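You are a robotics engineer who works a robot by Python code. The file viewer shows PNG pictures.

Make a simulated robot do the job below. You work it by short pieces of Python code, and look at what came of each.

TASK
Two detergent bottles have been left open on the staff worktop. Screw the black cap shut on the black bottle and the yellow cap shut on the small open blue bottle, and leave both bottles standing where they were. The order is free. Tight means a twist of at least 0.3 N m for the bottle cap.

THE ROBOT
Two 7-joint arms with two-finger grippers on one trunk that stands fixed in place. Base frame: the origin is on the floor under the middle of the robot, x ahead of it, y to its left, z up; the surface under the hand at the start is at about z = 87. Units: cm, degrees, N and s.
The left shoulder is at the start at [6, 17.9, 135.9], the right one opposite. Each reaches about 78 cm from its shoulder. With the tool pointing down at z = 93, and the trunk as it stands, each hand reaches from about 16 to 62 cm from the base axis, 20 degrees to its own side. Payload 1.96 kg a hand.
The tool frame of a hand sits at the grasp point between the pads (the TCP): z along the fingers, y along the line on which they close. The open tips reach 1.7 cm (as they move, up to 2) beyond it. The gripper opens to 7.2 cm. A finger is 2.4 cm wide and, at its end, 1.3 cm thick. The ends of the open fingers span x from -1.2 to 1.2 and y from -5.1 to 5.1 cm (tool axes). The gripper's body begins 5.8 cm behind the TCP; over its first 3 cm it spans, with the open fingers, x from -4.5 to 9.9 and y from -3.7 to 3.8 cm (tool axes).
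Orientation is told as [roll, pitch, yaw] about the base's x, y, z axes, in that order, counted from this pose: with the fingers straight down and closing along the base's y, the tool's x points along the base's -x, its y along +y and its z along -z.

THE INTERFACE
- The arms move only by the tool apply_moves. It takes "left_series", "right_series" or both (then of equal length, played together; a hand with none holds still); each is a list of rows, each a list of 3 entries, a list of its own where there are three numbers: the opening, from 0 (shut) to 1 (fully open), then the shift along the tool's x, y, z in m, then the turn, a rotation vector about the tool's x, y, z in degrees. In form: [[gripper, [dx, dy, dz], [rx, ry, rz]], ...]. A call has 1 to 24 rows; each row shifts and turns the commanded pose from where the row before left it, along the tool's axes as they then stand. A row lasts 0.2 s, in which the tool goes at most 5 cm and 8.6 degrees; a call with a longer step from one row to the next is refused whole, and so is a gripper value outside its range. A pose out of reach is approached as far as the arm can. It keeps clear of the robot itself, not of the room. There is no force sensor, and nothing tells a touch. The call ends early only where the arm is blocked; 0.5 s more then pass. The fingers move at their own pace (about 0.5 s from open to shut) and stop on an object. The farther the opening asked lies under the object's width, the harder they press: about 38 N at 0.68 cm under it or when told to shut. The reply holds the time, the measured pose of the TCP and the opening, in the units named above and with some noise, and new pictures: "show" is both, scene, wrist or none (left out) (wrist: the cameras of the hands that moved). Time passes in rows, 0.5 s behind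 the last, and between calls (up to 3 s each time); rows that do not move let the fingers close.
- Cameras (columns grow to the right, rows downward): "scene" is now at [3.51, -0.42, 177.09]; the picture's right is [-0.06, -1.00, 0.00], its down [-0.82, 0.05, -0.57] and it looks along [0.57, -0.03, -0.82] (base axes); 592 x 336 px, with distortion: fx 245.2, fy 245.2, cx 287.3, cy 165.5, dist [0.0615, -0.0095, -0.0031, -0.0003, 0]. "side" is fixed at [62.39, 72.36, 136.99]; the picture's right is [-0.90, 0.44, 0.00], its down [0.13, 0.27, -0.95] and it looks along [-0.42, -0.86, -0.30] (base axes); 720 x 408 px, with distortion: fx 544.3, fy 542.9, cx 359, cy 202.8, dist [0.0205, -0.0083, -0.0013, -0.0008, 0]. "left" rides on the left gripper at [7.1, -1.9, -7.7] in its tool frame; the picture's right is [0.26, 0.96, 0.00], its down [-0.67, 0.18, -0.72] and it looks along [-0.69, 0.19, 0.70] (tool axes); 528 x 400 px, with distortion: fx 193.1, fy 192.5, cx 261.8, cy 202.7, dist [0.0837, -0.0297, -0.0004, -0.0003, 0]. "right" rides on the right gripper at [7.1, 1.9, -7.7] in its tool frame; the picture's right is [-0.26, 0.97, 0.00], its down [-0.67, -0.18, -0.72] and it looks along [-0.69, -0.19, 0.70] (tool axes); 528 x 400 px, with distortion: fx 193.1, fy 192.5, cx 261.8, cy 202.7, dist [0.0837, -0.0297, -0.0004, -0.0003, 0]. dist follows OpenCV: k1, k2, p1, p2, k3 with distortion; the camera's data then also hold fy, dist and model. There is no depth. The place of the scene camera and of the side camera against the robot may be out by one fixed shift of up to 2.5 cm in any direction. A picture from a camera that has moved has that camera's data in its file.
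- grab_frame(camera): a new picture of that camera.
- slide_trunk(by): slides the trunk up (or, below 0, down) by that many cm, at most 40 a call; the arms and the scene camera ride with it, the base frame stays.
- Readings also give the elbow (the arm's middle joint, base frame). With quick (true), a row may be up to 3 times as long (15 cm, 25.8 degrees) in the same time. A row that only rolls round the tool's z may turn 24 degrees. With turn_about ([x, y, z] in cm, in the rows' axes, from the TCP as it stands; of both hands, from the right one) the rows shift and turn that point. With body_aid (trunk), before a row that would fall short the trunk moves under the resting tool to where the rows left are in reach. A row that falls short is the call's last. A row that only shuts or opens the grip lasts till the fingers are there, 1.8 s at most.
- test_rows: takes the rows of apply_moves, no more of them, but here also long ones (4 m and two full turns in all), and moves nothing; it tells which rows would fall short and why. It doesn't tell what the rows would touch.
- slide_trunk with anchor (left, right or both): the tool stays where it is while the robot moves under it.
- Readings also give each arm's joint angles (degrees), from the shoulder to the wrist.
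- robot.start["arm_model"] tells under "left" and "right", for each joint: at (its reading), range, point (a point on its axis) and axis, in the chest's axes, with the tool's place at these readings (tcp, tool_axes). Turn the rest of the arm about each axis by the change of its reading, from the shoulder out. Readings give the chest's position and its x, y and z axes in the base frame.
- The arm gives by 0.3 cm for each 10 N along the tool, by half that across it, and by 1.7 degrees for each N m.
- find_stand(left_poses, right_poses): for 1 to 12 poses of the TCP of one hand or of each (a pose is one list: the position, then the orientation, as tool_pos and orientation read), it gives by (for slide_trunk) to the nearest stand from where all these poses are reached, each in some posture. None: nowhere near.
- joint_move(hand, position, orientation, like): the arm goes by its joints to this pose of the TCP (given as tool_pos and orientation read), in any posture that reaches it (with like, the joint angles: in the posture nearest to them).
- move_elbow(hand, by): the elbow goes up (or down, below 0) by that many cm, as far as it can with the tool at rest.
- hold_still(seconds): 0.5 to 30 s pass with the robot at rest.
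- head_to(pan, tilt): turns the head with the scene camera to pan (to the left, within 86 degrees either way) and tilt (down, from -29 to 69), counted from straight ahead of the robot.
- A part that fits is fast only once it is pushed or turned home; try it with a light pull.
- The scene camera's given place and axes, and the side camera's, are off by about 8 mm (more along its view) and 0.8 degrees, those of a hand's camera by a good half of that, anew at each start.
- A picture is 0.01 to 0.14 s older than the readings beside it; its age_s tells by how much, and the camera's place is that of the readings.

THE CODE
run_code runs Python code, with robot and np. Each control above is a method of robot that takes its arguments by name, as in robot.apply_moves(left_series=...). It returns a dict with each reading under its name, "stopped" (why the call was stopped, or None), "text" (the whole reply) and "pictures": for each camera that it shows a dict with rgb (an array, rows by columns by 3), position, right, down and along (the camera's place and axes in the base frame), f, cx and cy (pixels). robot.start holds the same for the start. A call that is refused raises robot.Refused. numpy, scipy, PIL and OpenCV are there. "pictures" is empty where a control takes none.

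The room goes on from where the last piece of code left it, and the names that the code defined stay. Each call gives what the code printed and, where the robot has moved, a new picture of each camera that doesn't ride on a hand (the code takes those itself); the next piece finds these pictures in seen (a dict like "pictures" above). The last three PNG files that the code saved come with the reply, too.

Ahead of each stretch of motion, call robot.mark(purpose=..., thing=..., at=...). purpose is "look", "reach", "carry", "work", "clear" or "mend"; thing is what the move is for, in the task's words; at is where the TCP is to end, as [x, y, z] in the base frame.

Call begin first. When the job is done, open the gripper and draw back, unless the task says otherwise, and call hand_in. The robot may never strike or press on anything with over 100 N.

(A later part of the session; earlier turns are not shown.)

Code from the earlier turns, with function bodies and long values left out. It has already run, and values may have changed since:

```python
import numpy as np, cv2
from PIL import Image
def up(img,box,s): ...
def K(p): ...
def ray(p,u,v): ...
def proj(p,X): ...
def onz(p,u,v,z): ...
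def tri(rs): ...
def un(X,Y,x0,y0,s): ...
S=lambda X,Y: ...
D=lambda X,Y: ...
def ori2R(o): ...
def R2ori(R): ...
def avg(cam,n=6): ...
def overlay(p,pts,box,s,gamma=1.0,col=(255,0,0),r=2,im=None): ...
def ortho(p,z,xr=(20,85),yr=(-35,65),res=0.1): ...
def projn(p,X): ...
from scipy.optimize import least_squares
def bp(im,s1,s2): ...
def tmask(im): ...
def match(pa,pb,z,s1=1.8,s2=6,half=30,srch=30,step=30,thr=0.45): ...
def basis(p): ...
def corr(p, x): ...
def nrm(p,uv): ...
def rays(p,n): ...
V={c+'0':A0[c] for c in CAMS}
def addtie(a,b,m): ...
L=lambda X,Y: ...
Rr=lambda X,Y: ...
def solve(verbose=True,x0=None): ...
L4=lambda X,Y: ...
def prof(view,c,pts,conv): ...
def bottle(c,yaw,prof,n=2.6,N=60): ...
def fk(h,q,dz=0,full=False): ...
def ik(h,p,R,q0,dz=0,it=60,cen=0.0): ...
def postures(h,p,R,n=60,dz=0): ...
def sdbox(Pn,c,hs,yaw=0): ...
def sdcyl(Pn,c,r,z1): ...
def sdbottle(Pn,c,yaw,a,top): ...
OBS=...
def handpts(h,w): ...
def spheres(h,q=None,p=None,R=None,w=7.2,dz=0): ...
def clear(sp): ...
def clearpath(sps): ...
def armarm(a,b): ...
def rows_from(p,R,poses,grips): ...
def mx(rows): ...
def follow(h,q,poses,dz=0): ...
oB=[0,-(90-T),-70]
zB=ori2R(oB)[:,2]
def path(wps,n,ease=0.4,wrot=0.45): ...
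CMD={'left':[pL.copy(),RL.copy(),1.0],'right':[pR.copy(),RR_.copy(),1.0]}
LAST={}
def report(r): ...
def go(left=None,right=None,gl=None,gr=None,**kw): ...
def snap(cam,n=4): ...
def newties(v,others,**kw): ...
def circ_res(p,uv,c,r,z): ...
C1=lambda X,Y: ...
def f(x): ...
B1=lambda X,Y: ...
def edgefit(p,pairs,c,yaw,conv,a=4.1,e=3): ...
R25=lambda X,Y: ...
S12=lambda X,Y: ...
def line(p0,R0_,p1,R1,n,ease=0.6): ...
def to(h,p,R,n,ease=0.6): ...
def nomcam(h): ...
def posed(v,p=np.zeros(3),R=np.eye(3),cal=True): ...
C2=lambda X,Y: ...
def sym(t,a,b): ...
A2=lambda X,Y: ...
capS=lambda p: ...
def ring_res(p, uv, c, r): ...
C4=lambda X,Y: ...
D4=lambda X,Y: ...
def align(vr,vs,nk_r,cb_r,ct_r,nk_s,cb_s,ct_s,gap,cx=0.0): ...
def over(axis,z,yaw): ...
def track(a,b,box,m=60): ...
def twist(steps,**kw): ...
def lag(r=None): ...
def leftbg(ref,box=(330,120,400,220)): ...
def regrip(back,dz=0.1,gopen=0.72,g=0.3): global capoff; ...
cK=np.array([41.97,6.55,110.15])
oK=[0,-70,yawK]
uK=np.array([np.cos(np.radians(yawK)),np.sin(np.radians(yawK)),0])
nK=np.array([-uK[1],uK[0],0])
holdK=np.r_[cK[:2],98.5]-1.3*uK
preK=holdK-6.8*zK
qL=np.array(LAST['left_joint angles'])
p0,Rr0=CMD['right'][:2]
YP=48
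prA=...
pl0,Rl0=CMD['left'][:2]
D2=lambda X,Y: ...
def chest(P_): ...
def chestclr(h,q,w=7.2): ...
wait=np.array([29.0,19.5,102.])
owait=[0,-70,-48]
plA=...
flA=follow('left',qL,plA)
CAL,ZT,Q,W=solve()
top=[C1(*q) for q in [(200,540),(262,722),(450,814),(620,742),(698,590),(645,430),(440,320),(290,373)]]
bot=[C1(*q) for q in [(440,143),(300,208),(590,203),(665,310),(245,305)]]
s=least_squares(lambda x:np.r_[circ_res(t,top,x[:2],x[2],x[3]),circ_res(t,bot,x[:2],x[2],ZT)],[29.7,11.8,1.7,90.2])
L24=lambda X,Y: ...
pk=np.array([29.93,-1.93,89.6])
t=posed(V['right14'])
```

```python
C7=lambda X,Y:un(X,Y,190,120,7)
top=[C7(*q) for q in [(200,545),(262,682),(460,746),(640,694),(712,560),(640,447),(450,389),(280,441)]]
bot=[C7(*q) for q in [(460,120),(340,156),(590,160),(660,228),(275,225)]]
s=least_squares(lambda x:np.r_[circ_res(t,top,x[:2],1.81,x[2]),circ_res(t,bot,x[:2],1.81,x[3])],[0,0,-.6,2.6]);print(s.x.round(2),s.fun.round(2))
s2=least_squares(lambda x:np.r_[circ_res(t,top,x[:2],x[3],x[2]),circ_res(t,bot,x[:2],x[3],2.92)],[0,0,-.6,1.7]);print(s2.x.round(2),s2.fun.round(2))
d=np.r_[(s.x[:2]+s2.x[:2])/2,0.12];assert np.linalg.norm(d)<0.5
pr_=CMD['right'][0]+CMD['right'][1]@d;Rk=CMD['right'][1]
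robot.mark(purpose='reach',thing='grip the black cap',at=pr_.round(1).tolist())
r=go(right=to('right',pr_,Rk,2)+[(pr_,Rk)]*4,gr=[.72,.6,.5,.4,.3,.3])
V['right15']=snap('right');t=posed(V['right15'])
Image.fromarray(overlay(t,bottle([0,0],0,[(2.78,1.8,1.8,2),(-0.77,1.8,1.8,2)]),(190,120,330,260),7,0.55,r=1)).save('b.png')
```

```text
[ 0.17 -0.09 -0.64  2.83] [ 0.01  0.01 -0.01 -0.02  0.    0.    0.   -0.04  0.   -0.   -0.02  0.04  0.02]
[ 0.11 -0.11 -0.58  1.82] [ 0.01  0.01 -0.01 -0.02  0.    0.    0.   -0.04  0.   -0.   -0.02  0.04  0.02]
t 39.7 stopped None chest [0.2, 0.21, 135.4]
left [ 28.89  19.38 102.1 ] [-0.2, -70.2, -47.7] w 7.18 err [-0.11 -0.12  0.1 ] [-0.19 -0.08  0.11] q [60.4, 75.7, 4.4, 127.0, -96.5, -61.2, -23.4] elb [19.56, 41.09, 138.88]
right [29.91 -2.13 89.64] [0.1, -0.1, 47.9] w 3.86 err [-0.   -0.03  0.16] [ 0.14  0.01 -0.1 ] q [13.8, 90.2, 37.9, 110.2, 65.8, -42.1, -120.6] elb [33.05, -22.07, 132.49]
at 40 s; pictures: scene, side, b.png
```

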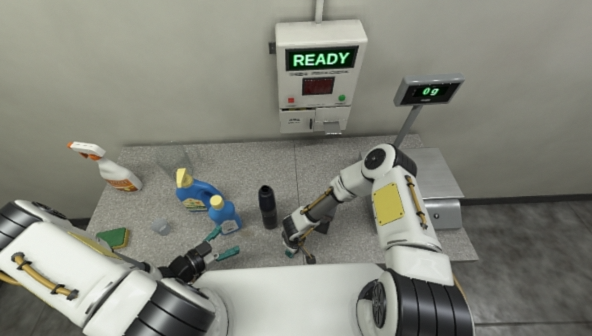

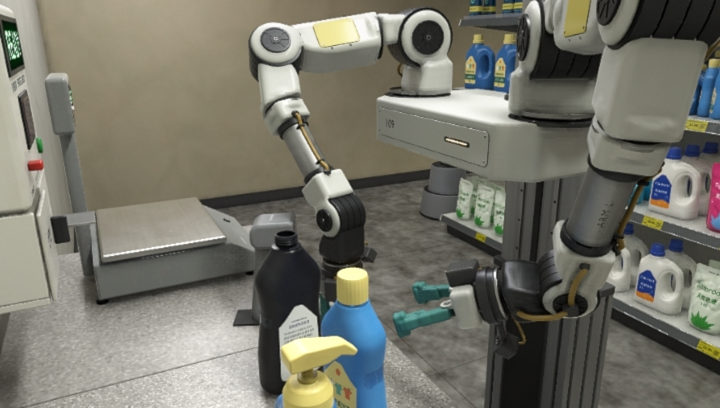

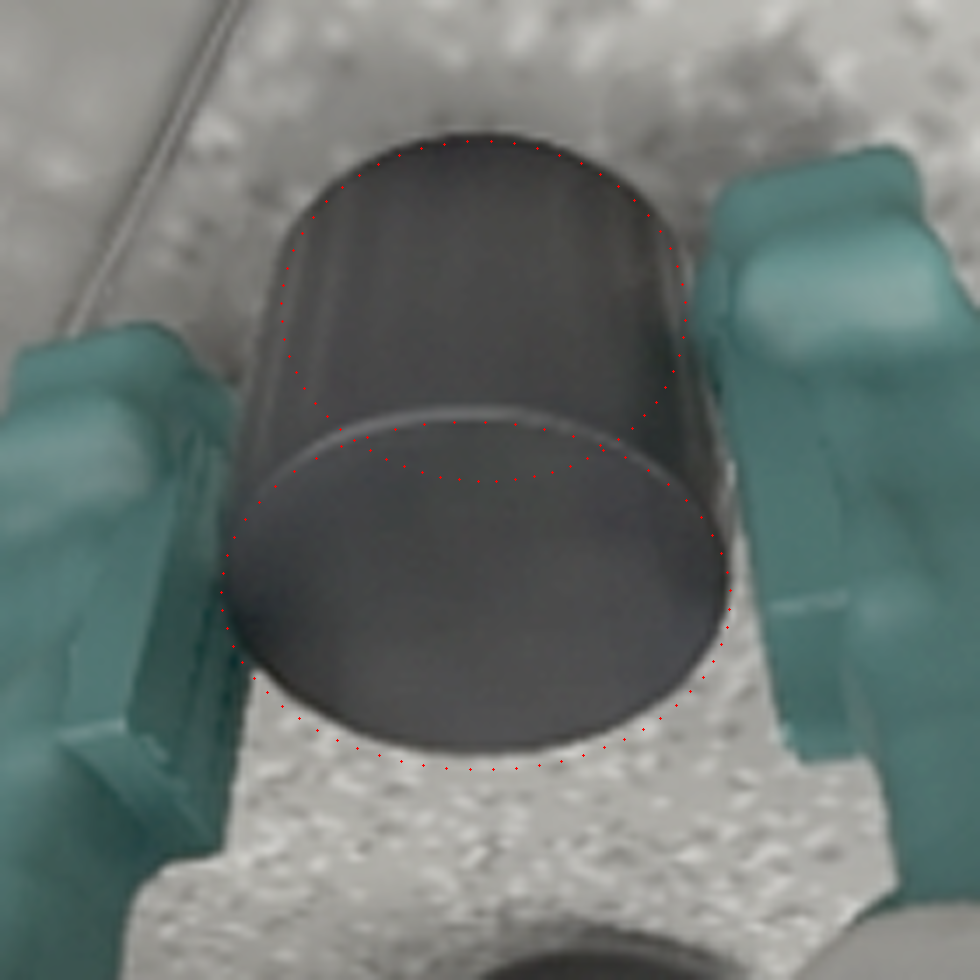

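```python
qL=np.array(LAST['left_joint angles']);qR=np.array(LAST['right_joint angles'])
OBS.pop('kcap',None)
p0=CMD['right'][0];hov=np.array([42.0,6.5,116.5]);N=18
pr=path([(0,p0,[0,0,YP]),(0.45,[30.6,-2.0,106],[0,0,52]),(0.72,[34.8,1.2,115.8],[0,0,57]),(1,hov,[0,0,60])],15,0.6);pr+=[pr[-1]]*(N-15)
fr=follow('right',qR,pr)
plB=[tuple(CMD['left'][:2])]*4+path([(0,wait,owait),(0.35,[30.9,13.5,101.7],[0,-70,-38]),(0.7,[32.8,8.3,101.2],[0,-70,-15]),(1,preK,oK)],N-4)
fl=follow('left',qL,plB)
print(fr[-1][0].round(0),clearpath([spheres('right',q,p,R,w=3.8) for (q,e),(p,R) in zip(fr,pr)]),clearpath([capS(p) for p,_ in pr[1:]]))
print(fl[-1][0].round(0),clearpath([spheres('left',q,p,R) for (q,e),(p,R) in zip(fl,plB)]),min(chestclr('left',q) for q,e in fl),min(chestclr('right',q) for q,e in fr))
aa=[round(armarm(spheres('left',a[0]),spheres('right',b[0],w=3.8)),1) for a,b in zip(fl,fr)];print(aa)
rl=rows_from(*CMD['left'][:2],plB,[1]*N);rr=rows_from(*CMD['right'][:2],pr,[.3]*N);tx=robot.test_rows(left_series=rl,right_series=rr)['text'];print(mx(rl),mx(rr),tx)
assert min(aa)>3 and 'every row' in tx
robot.mark(purpose='carry',thing='black cap (the left hand reaches for the black bottle)',at=hov.tolist())
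r=go(plB,pr,1,0.3)
V['right16']=snap('right');V['left16']=snap('left');V['side16']=snap('side')
for k in ('right16','left16','side16'): W[k]=corr(V[k],CAL[V[k]['cam']])
Image.fromarray(overlay(V['right16'],[],(200,70,330,240),7,0.5)).save('a.png')
tl=posed(V['left16'],*CMD['left'][:2])
Image.fromarray(overlay(tl,bottle(cK,7,[(z,4.4,2.7,3) for z in (93,98,103)]),(120,0,400,280),4,0.6,r=1)).save('b.png')
Image.fromarray(overlay(V['side16'],[],(235,150,335,270),9,0.6)).save('c.png')
```

```text
[  15.   65.   69.   98.  113.  -68. -166.] {'table': (1.9, 0), 'blue': (11.9, 14), 'black': (4.4, 12), 'pump': (21.8, 14), 'scanner': (3.7, 0), 'cup': (40.1, 14)} {'table': (1.6, 0), 'blue': (12.3, 13), 'black': (2.8, 12), 'pump': (21.3, 13), 'scanner': (5.8, 5), 'cup': (40.2, 13)}
[ 65. 131.  31. 124. -46. -93. -78.] {'table': (7.1, 17), 'blue': (2.2, 0), 'black': (2.4, 17), 'pump': (13.1, 0), 'scanner': (8.6, 17), 'cup': (21.0, 0)} 1.1 6.5
[12.1, 11.9, 11.9, 11.9, 11.1, 11.3, 10.3, 10.1, 10.9, 11.4, 11.0, 11.1, 11.4, 11.7, 12.2, 12.1, 12.0, 11.9]
(np.float64(1.66), np.float64(6.04)) (np.float64(3.92), np.float64(1.71)) every row is in reach
t 43.8 stopped None chest [0.24, -0.04, 135.42]
left [ 34.24   5.62 100.89] [0.1, -69.9, 7.0] w 7.18 err [-0.1   0.01  0.06] [0.02 0.1  0.09] q [62.8, 130.3, 31.0, 124.6, -45.2, -94.9, -77.8] elb [16.06, 33.7, 115.76]
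right [ 41.96   6.56 116.41] [-0.3, -0.1, 59.8] w 3.86 err [-0.04  0.06 -0.09] [-0.06 -0.31 -0.2 ] q [15.3, 65.8, 70.7, 99.2, 112.1, -68.8, -164.2] elb [30.78, -21.41, 145.33]
at 44 s; pictures: scene, side, a.png, b.png, c.png
```

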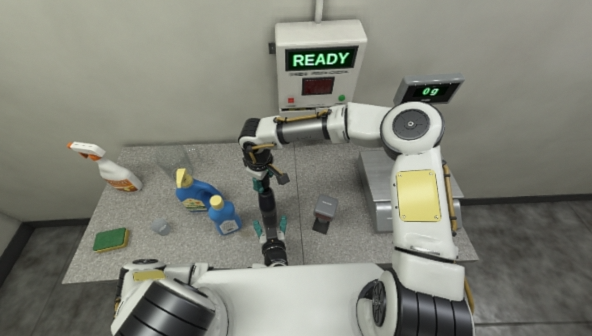

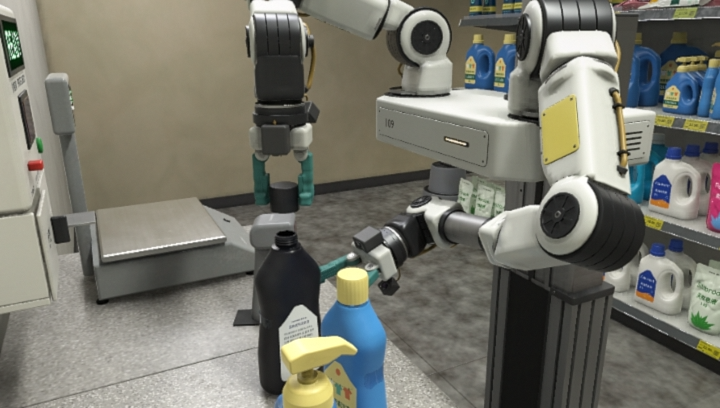

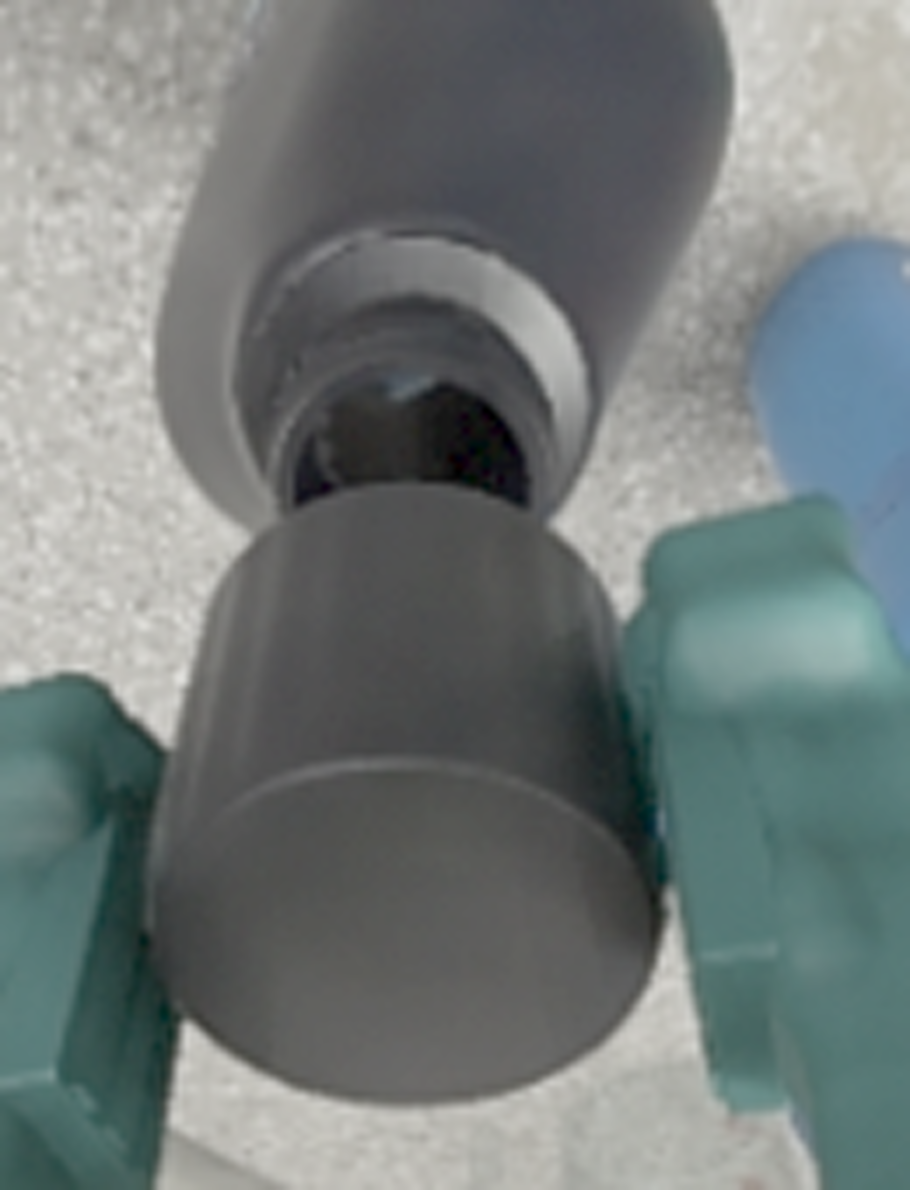

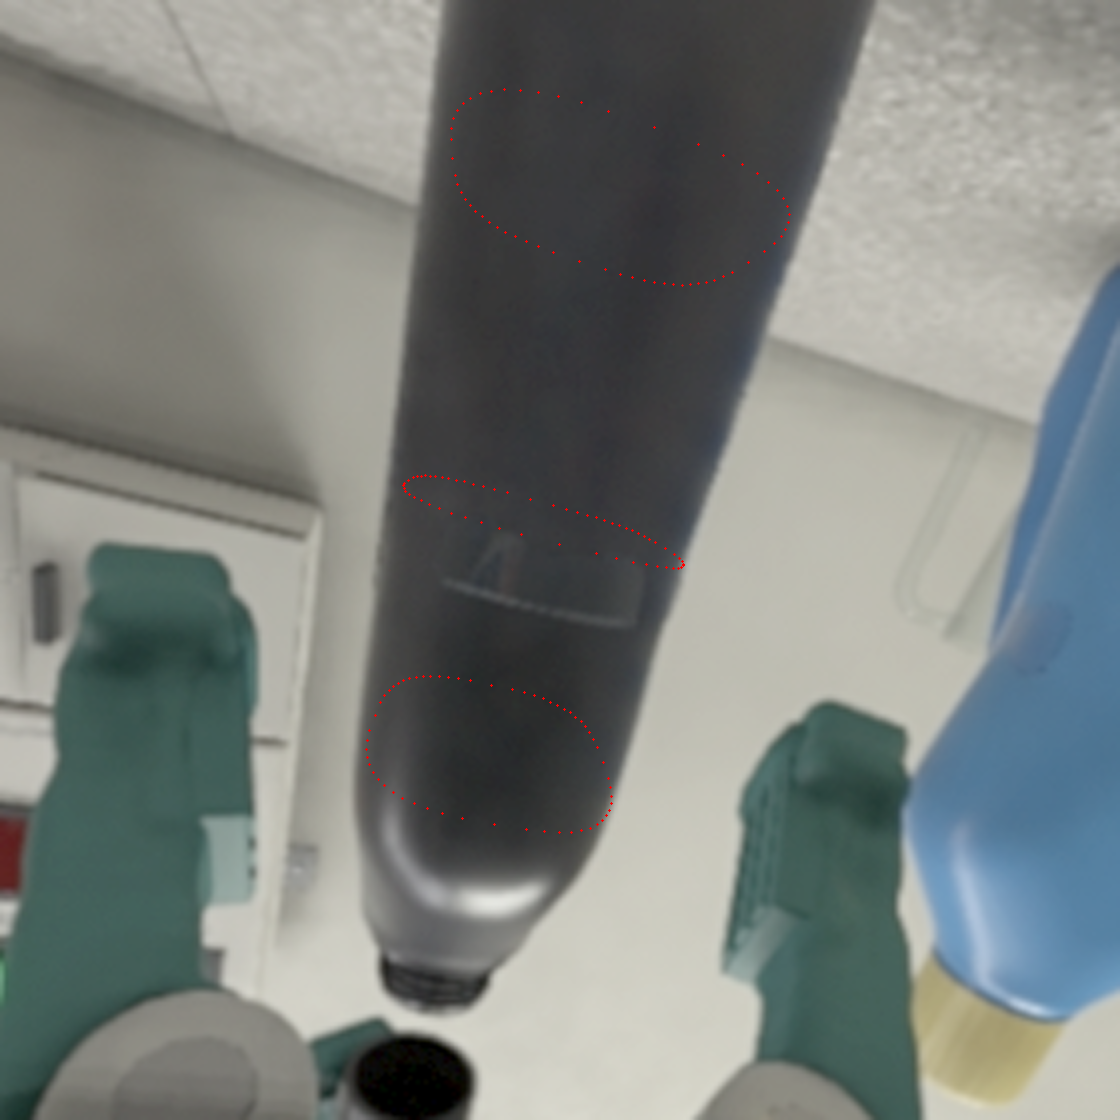

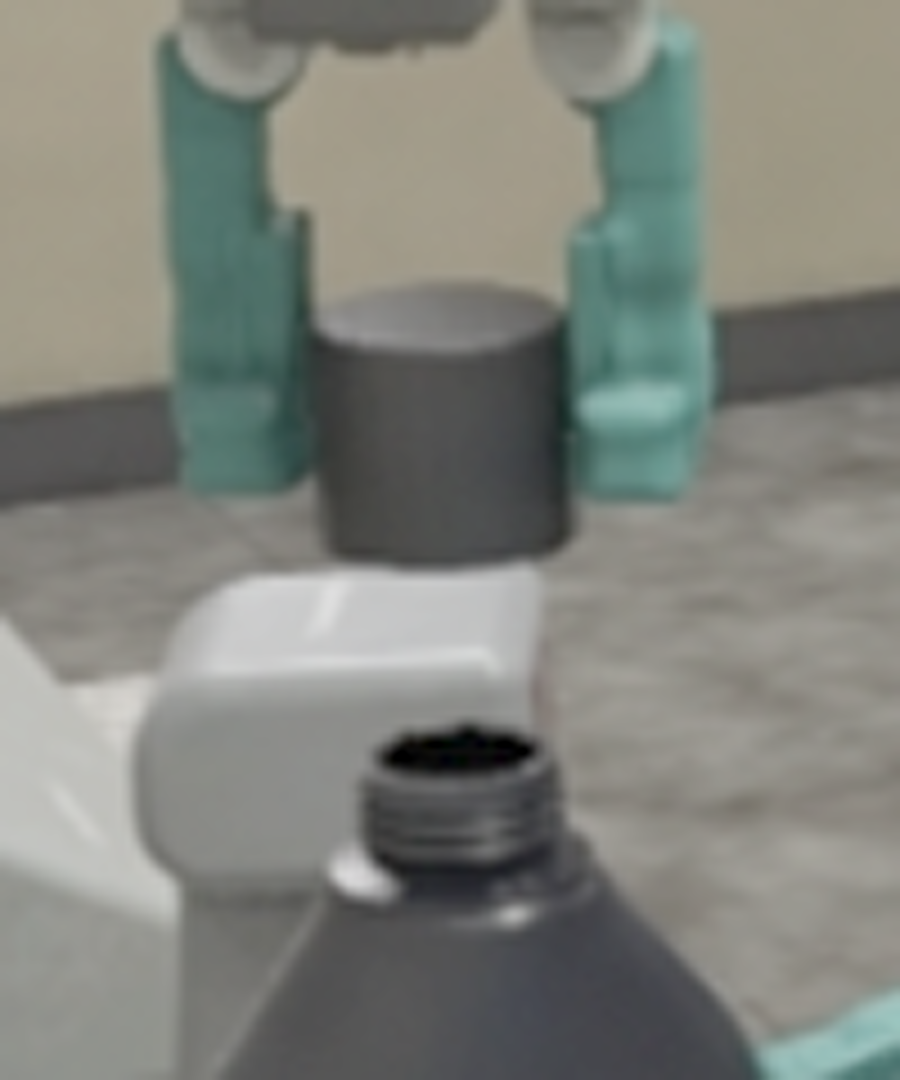

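```python
B4=lambda X,Y:un(X,Y,120,0,4)
edgefit(tl,[((437,80),(812,190)),((407,300),(738,410)),((387,480),(683,560)),((362,700),(618,780))],cK,7,B4,a=4.5)
edgefit(W['left16'],[((437,80),(812,190)),((407,300),(738,410)),((387,480),(683,560)),((362,700),(618,780))],cK,7,B4,a=4.5)
print('neck',(onz(tl,*B4(435,975),109.3)-cK)@nK,(onz(tl,*B4(435,975),109.3)-cK)@uK)
Image.fromarray(overlay(W['right16'],bottle(cK,7,[(z,a,2.85,3) for z,a in ((88,4.85),(98,4.2),(103.5,4.6))],N=90),(170,10,350,190),6,0.6,r=1)).save('a.png')
Image.fromarray(overlay(W['scene0'],bottle(cK,7,[(z,a,2.85,3) for z,a in ((88,4.85),(98,4.2),(103.5,4.6))]),(245,175,295,240),14,0.7,r=1)).save('b.png')
```

```text
offset along [-0.12  0.99  0.  ] [-0.04  2.95] z [92.5 92.2]
offset along [-0.12  0.99  0.  ] [-0.1   2.92] z [95.3 95.4]
offset along [-0.12  0.99  0.  ] [-0.16  2.82] z [98. 98.]
offset along [-0.12  0.99  0.  ] [-0.11  2.8 ] z [102.2 102.8]
offset along [-0.12  0.99  0.  ] [-0.09  2.95] z [92.5 92.2]
offset along [-0.12  0.99  0.  ] [-0.16  2.92] z [95.2 95.3]
offset along [-0.12  0.99  0.  ] [-0.22  2.82] z [97.9 98. ]
offset along [-0.12  0.99  0.  ] [-0.18  2.79] z [102.1 102.8]
neck -0.1835447251638152 -0.8412236119643726
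at 44 s; pictures: a.png, b.png
```

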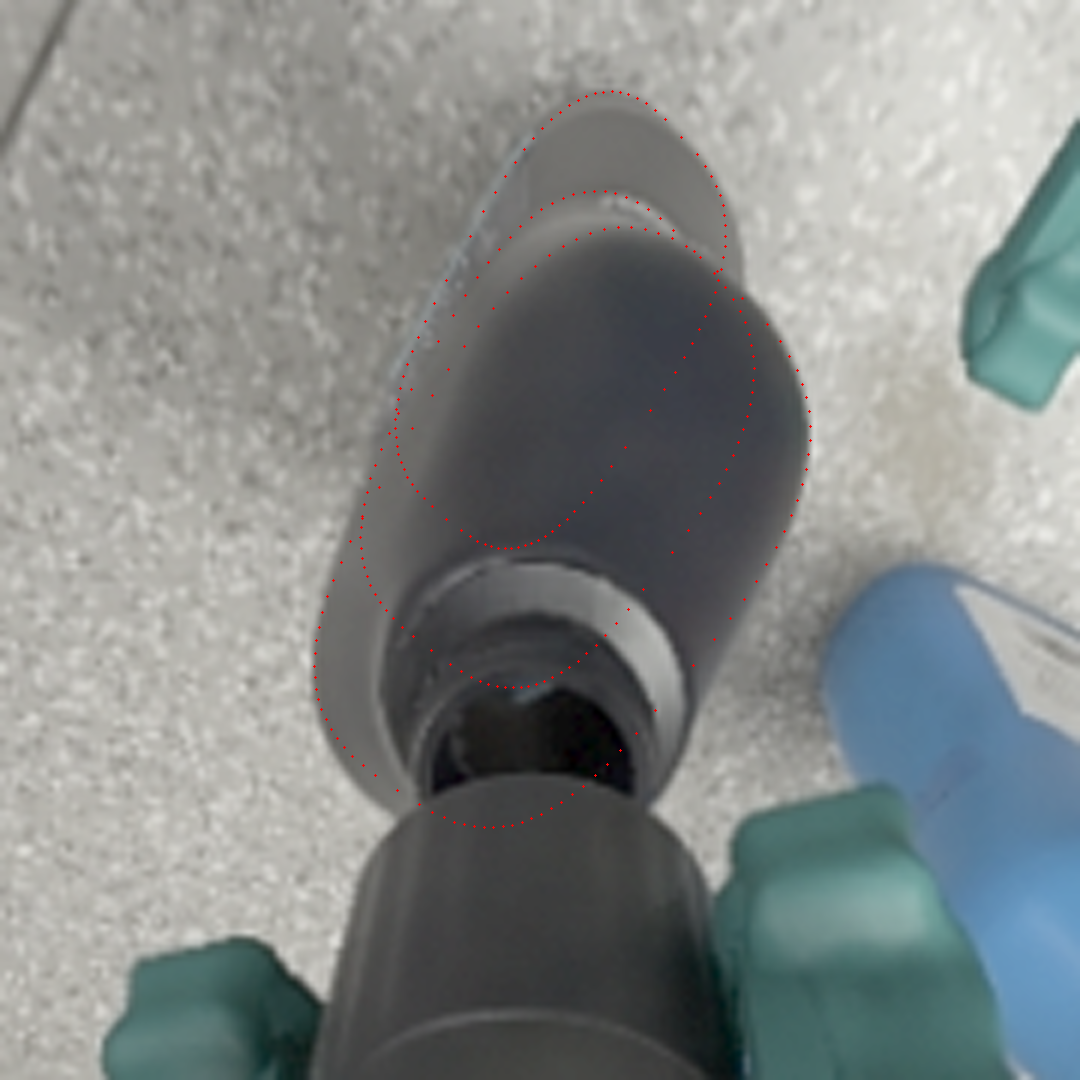

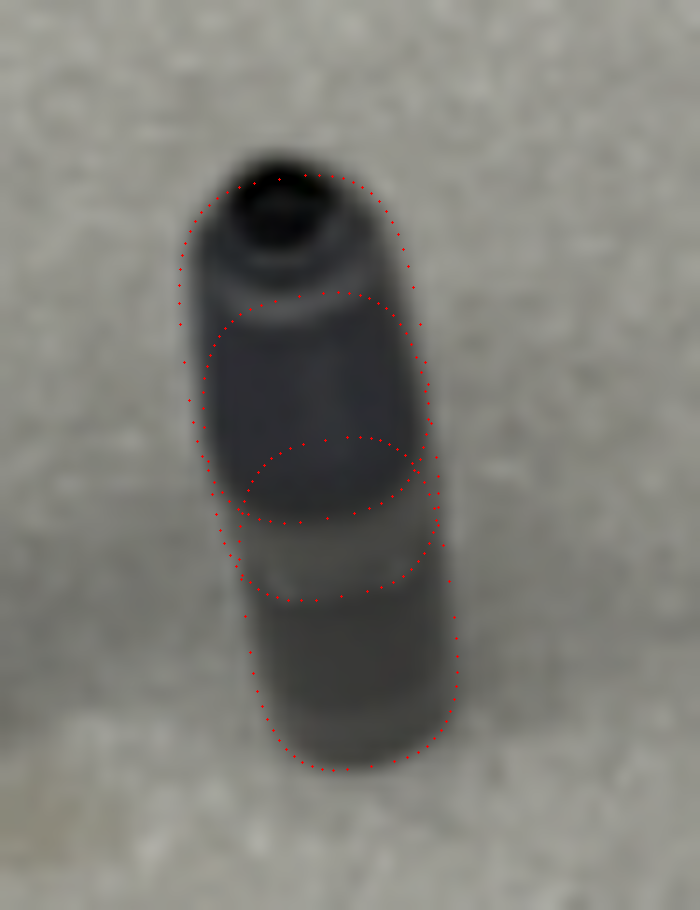

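```python
hk=holdK-0.15*nK
robot.mark(purpose='reach',thing='black bottle',at=hk.round(1).tolist())
r=go(left=to('left',hk,ori2R(oK),6),gl=1)
V['left17']=snap('left');tl=posed(V['left17'],*CMD['left'][:2])
Image.fromarray(overlay(tl,bottle(cK-0.15*nK,7,[(z,4.4,2.82,3) for z in (96,98,100)]),(80,0,440,330),3,0.6,r=1)).save('b.png')
```

```text
t 45.5 stopped None chest [0.26, -0.04, 135.4]
left [40.64  6.03 98.35] [0.0, -69.9, 7.1] w 7.18 err [-0.06 -0.21 -0.15] [-0.01  0.1   0.1 ] q [61.2, 131.6, 40.3, 114.4, -40.9, -83.9, -77.1] elb [17.08, 32.84, 115.67]
right [ 41.95   6.56 116.41] [-0.3, -0.1, 59.8] w 3.86 err [-0.05  0.06 -0.09] [-0.06 -0.31 -0.2 ] q [15.4, 65.8, 70.8, 99.3, 112.1, -68.8, -164.2] elb [30.96, -21.28, 145.39]
at 46 s; pictures: scene, side, b.png
```

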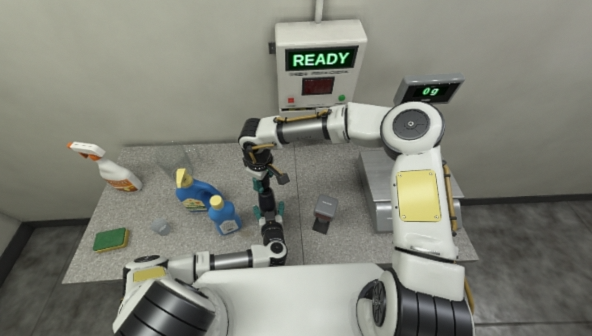

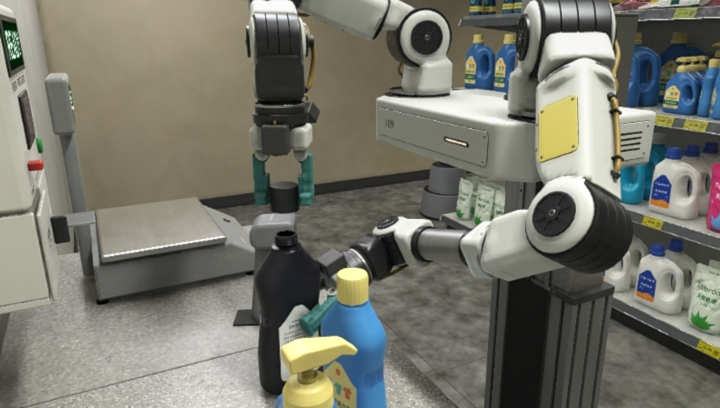

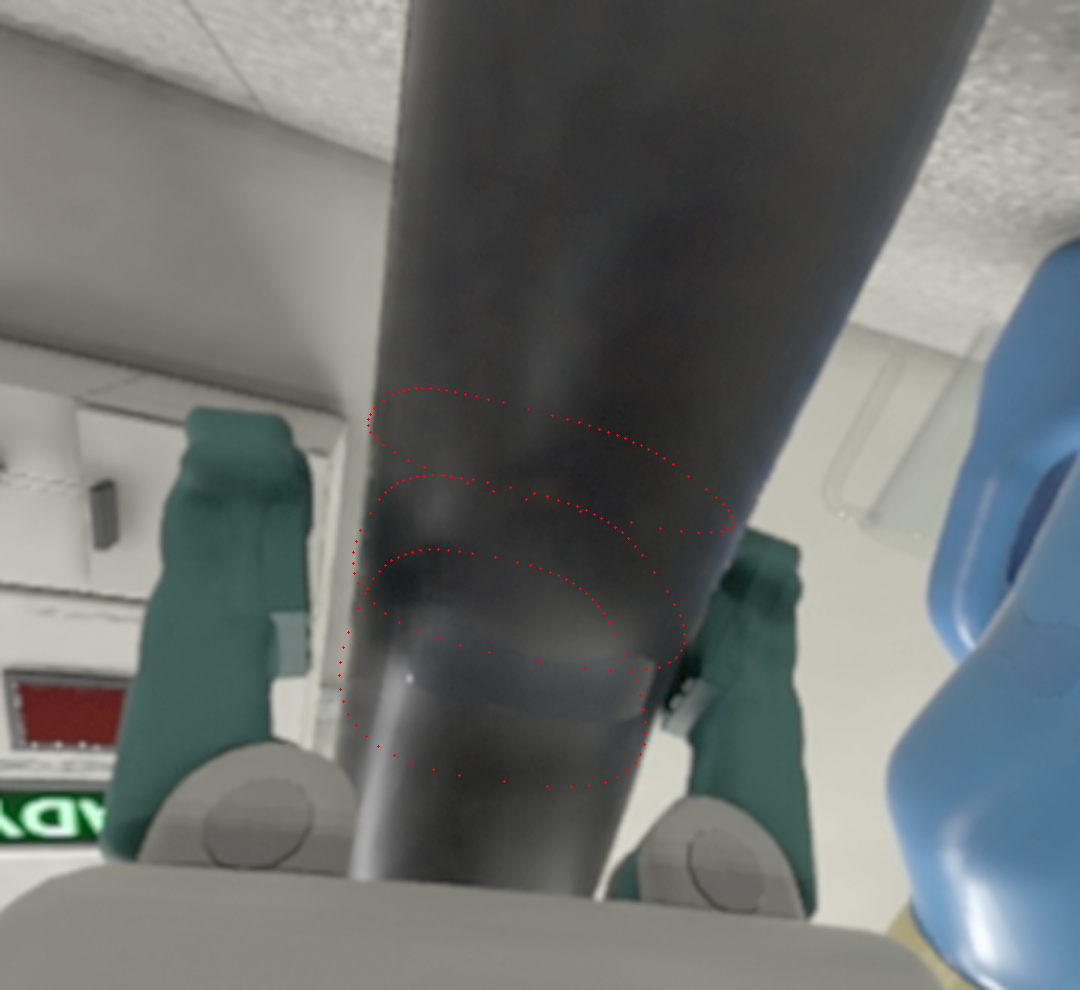

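```python
edgefit(tl,[((383,300),(805,400)),((366,500),(718,575)),((352,640),(648,745))],CMD['left'][0]+1.3*uK,7,A2,a=4.4)
pl_=CMD['left'][0]+0.12*nK;Rl=CMD['left'][1]
robot.mark(purpose='reach',thing='hold the black bottle',at=pl_.round(1).tolist())
r=go(left=to('left',pl_,Rl,2)+[(pl_,Rl)]*4,gl=[.93,.85,.78,.71,.65,.65])
V['right18']=snap('right',6);V['left18']=snap('left');V['side18']=snap('side',6)
for k in ('right18','left18','side18'): W[k]=corr(V[k],CAL[V[k]['cam']])
print('neck moved: side',track(V['side16'],V['side18'],(270,228,302,258),5),'hand',track(V['right16'],V['right18'],(228,98,292,135),6))
Image.fromarray(overlay(V['right18'],[],(200,70,330,240),7,0.5)).save('a.png')
Image.fromarray(overlay(V['side18'],[],(235,150,335,270),9,0.6)).save('c.png')
```

```text
offset along [-0.12  0.99  0.  ] [0.16 2.95] z [94.5 94.3]
offset along [-0.12  0.99  0.  ] [0.09 2.82] z [97.3 97.3]
offset along [-0.12  0.99  0.  ] [0.1  2.78] z [ 99.9 101.2]
t 47.6 stopped None chest [0.27, -0.01, 135.4]
left [40.75  6.24 98.59] [-0.5, -70.2, 7.7] w 5.81 err [ 0.07 -0.12  0.09] [-0.14 -0.22  0.23] q [61.2, 131.4, 40.3, 114.4, -41.2, -83.9, -76.8] elb [16.99, 33.23, 115.66]
right [ 41.96   6.58 116.41] [-0.3, -0.1, 59.8] w 3.86 err [-0.04  0.08 -0.09] [-0.06 -0.31 -0.2 ] q [15.4, 65.8, 70.8, 99.3, 112.1, -68.8, -164.2] elb [30.96, -21.28, 145.39]
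neck moved: side [-1.32 -0.93  0.98] hand [-3.56 -2.35  0.94]
at 48 s; pictures: scene, side, a.png, c.png
```

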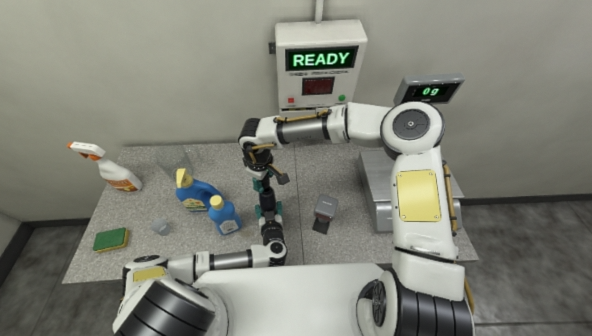

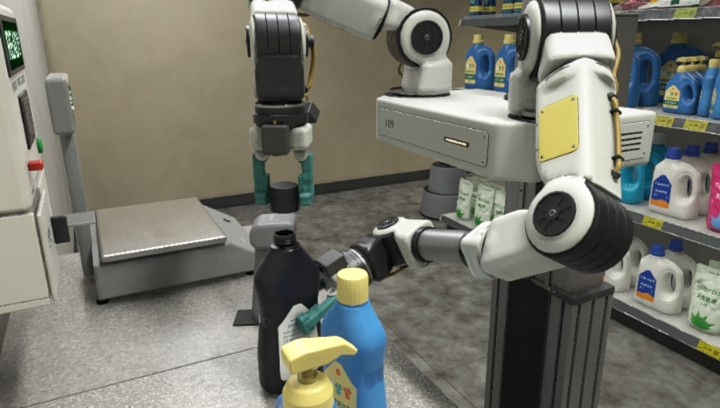

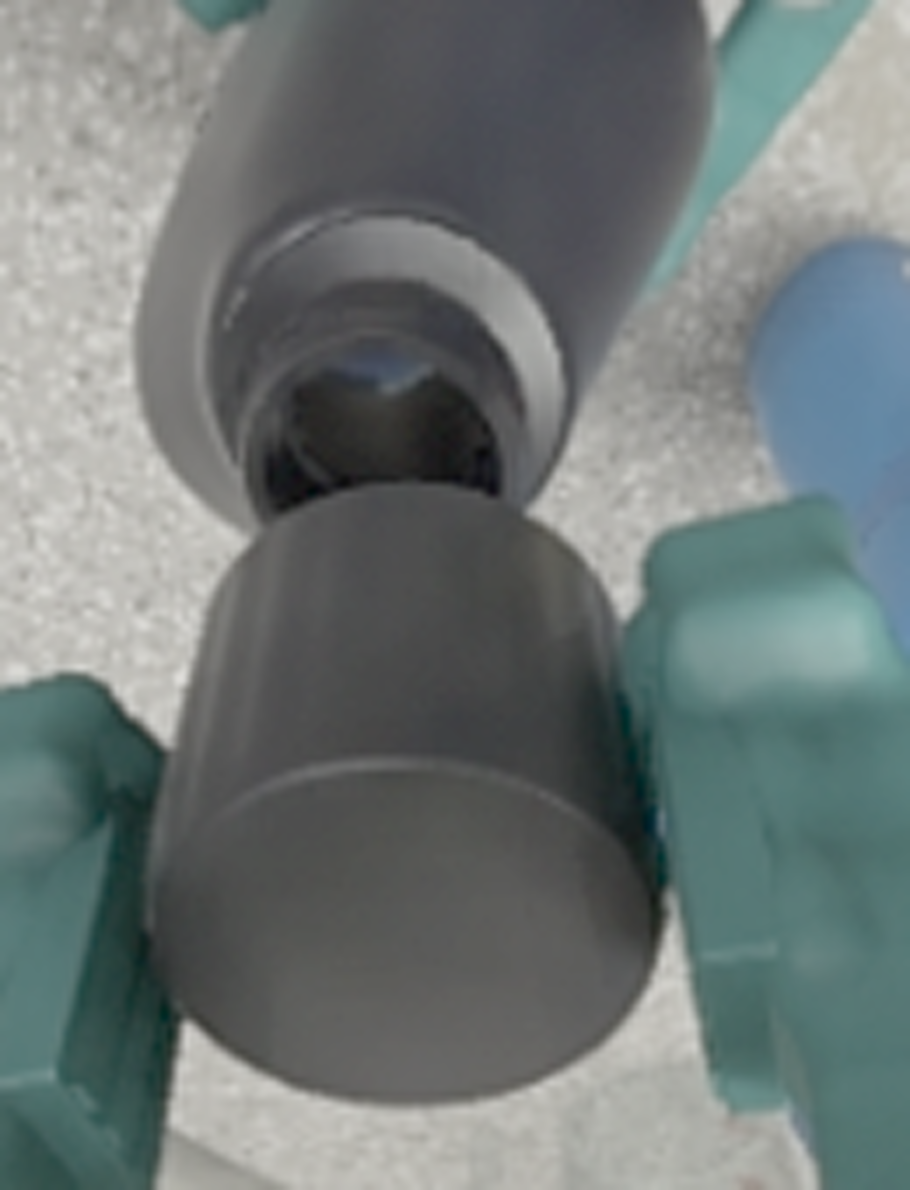

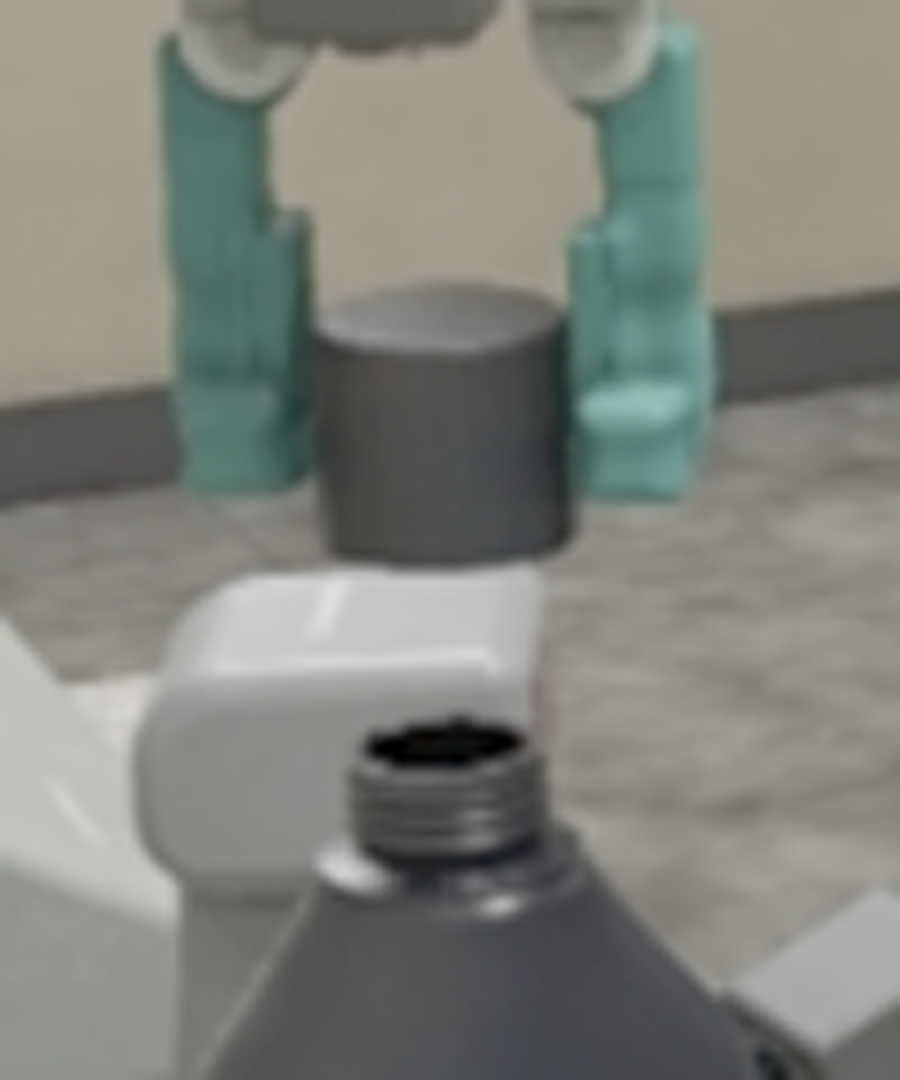

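```python
D9=lambda X,Y:un(X,Y,235,150,9)
nk_r=[C4(*q) for q in [(262,490),(270,430),(310,378),(380,350),(450,377),(490,425),(502,480)]]
cb_r=[C4(*q) for q in [(405,483),(320,497),(250,545),(510,505),(590,565)]]
ct_r=[C4(*q) for q in [(153,920),(200,835),(300,773),(400,757),(520,777),(620,843),(663,920),(620,1015),(520,1085),(410,1105),(300,1088),(200,1027)]]
nk_s=[D9(*q) for q in [(364,746),(445,723),(528,742),(447,769)]]
ct_s=[D9(*q) for q in [(313,325),(440,282),(567,318),(440,355)]]
cb_s=[D9(*q) for q in [(450,566),(325,535),(573,527)]]
nk,ct,cb=align('right18','side18',nk_r,cb_r,ct_r,nk_s,cb_s,ct_s,3.5,0.05)
pw,Rw=CMD['right'][:2];tr=posed(V['right18'],pw,Rw)
for z in (110.1,110.2,110.3):
    s=least_squares(lambda x:circ_res(tr,nk_r,x[:2],x[2],z),[42,6.3,1.2]);print(z,s.x.round(2),(Rw.T@(np.r_[s.x[:2],z]-pw)).round(2))
Image.fromarray(overlay(tr,np.vstack([bottle(nk,0,[(nk[2],1.25,1.25,2),(nk[2]-1.85,2.0,2.0,2)]),bottle(cb,0,[(cb[2],1.82,1.82,2)]),bottle(ct,0,[(ct[2],1.82,1.82,2)])]),(200,70,330,240),7,0.5,r=1)).save('a.png')
```

```text
rms 0.35 radii [1.26 1.82 1.85] side shift [ 0.13 -0.05  0.04]
neck [ 42.16   6.12 110.23] tool [ 0.25 -0.33  6.27]
cap top [ 42.07   6.57 117.03] tool [-0.1  -0.02 -0.53]
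cap bottom [ 41.97   6.45 113.78] tool [0.06 0.   2.72]
110.1 [42.22  6.18  1.29] [ 0.17 -0.35  6.4 ]
110.2 [42.18  6.14  1.28] [ 0.22 -0.34  6.3 ]
110.3 [42.14  6.11  1.27] [ 0.27 -0.32  6.2 ]
at 48 s; pictures: a.png
```

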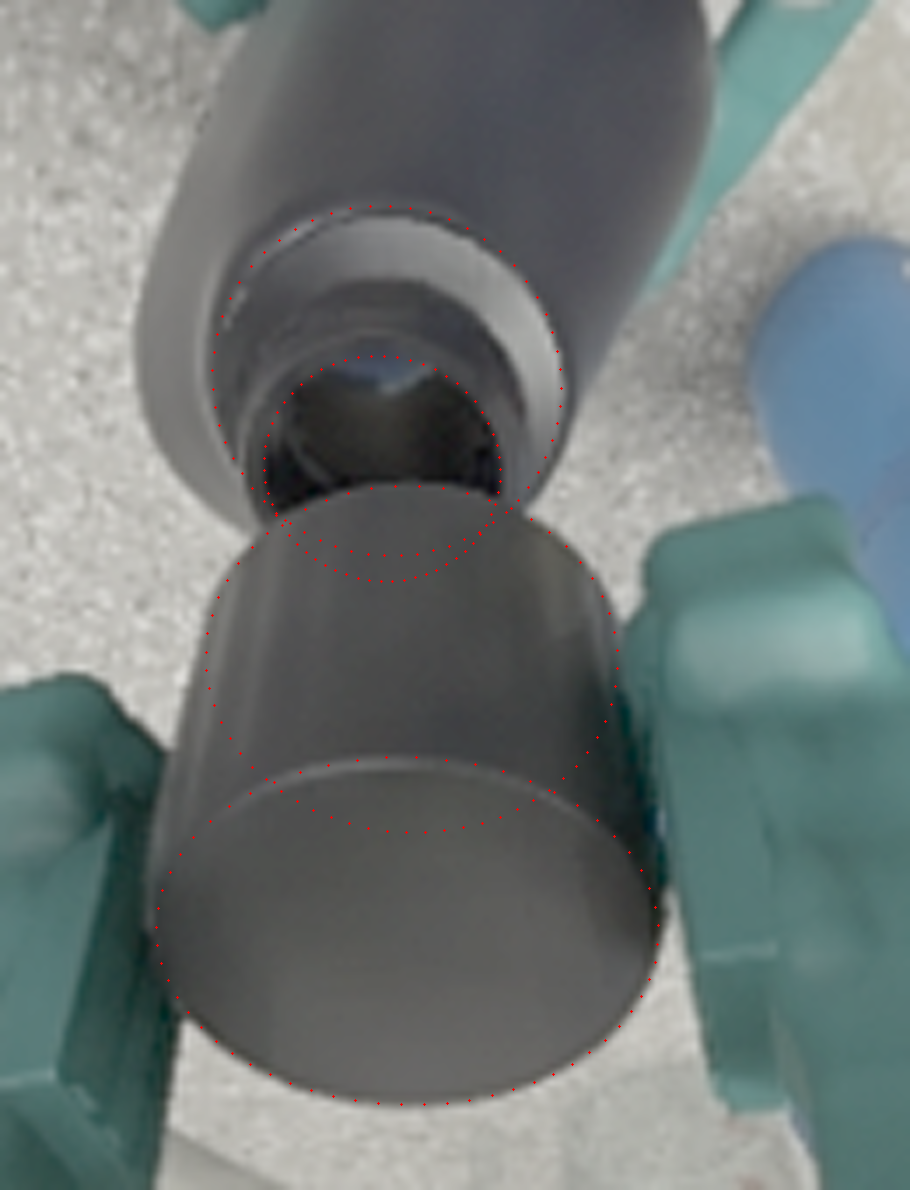

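```python
capoff=np.array([0.04,0,0]);axis=pw+Rw@[0.23,-0.33,0];print(axis)
pr=[over(axis,pw[2]-d,y) for d,y in zip([0.4,1.2,2.2,3.0,3.55,4.0,4.4,4.7,4.95],[61,63,65,66,66,66,66,66,66])]
fr=follow('right',LAST['right_joint angles'],pr);print(fr[-1][0].round(0))
robot.mark(purpose='carry',thing='black cap',at=pr[-1][0].round(1).tolist())
r=go(right=pr)
V['right19']=snap('right');V['side19']=snap('side');V['left19']=snap('left')
print('cap',track(V['side18'],V['side19'],(255,165,313,205)),'expected',proj(W['side18'],[ct+pr[-1][0]-pw])-proj(W['side18'],[ct]))
print('bottle',track(V['side18'],V['side19'],(252,258,318,300),5),'cap in hand',track(V['right18'],V['right19'],(235,165,285,215),6))
Image.fromarray(overlay(V['right19'],[],(200,70,330,240),7,0.5)).save('a.png')
Image.fromarray(np.hstack([overlay(V[k],[],(245,175,325,275),9,0.55) for k in ('side18','side19')])).save('c.png')
```

```text
[ 42.17078838   6.13581416 116.5       ]
[  14.   72.   66.   98.  107.  -64. -170.]
t 49.7 stopped None chest [0.18, 0.01, 135.38]
left [40.77  6.24 98.57] [-1.6, -70.1, 8.8] w 5.81 err [ 0.09 -0.12  0.07] [-0.53 -0.17  0.3 ] q [61.3, 131.4, 40.4, 114.2, -41.1, -83.5, -76.4] elb [16.99, 33.23, 115.66]
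right [ 41.99   6.18 111.98] [0.2, 0.2, 65.9] w 3.86 err [-0.2   0.01  0.43] [-0.1   0.26 -0.1 ] q [14.1, 70.9, 66.6, 98.2, 107.5, -65.3, -169.7] elb [31.91, -21.03, 143.15]
cap [-0.28 32.79  0.77] expected [[-0.22029852 35.02470868]]
bottle [-0.23  0.14  1.  ] cap in hand [-0.08 -0.67  0.96]
at 50 s; pictures: scene, side, a.png, c.png
```

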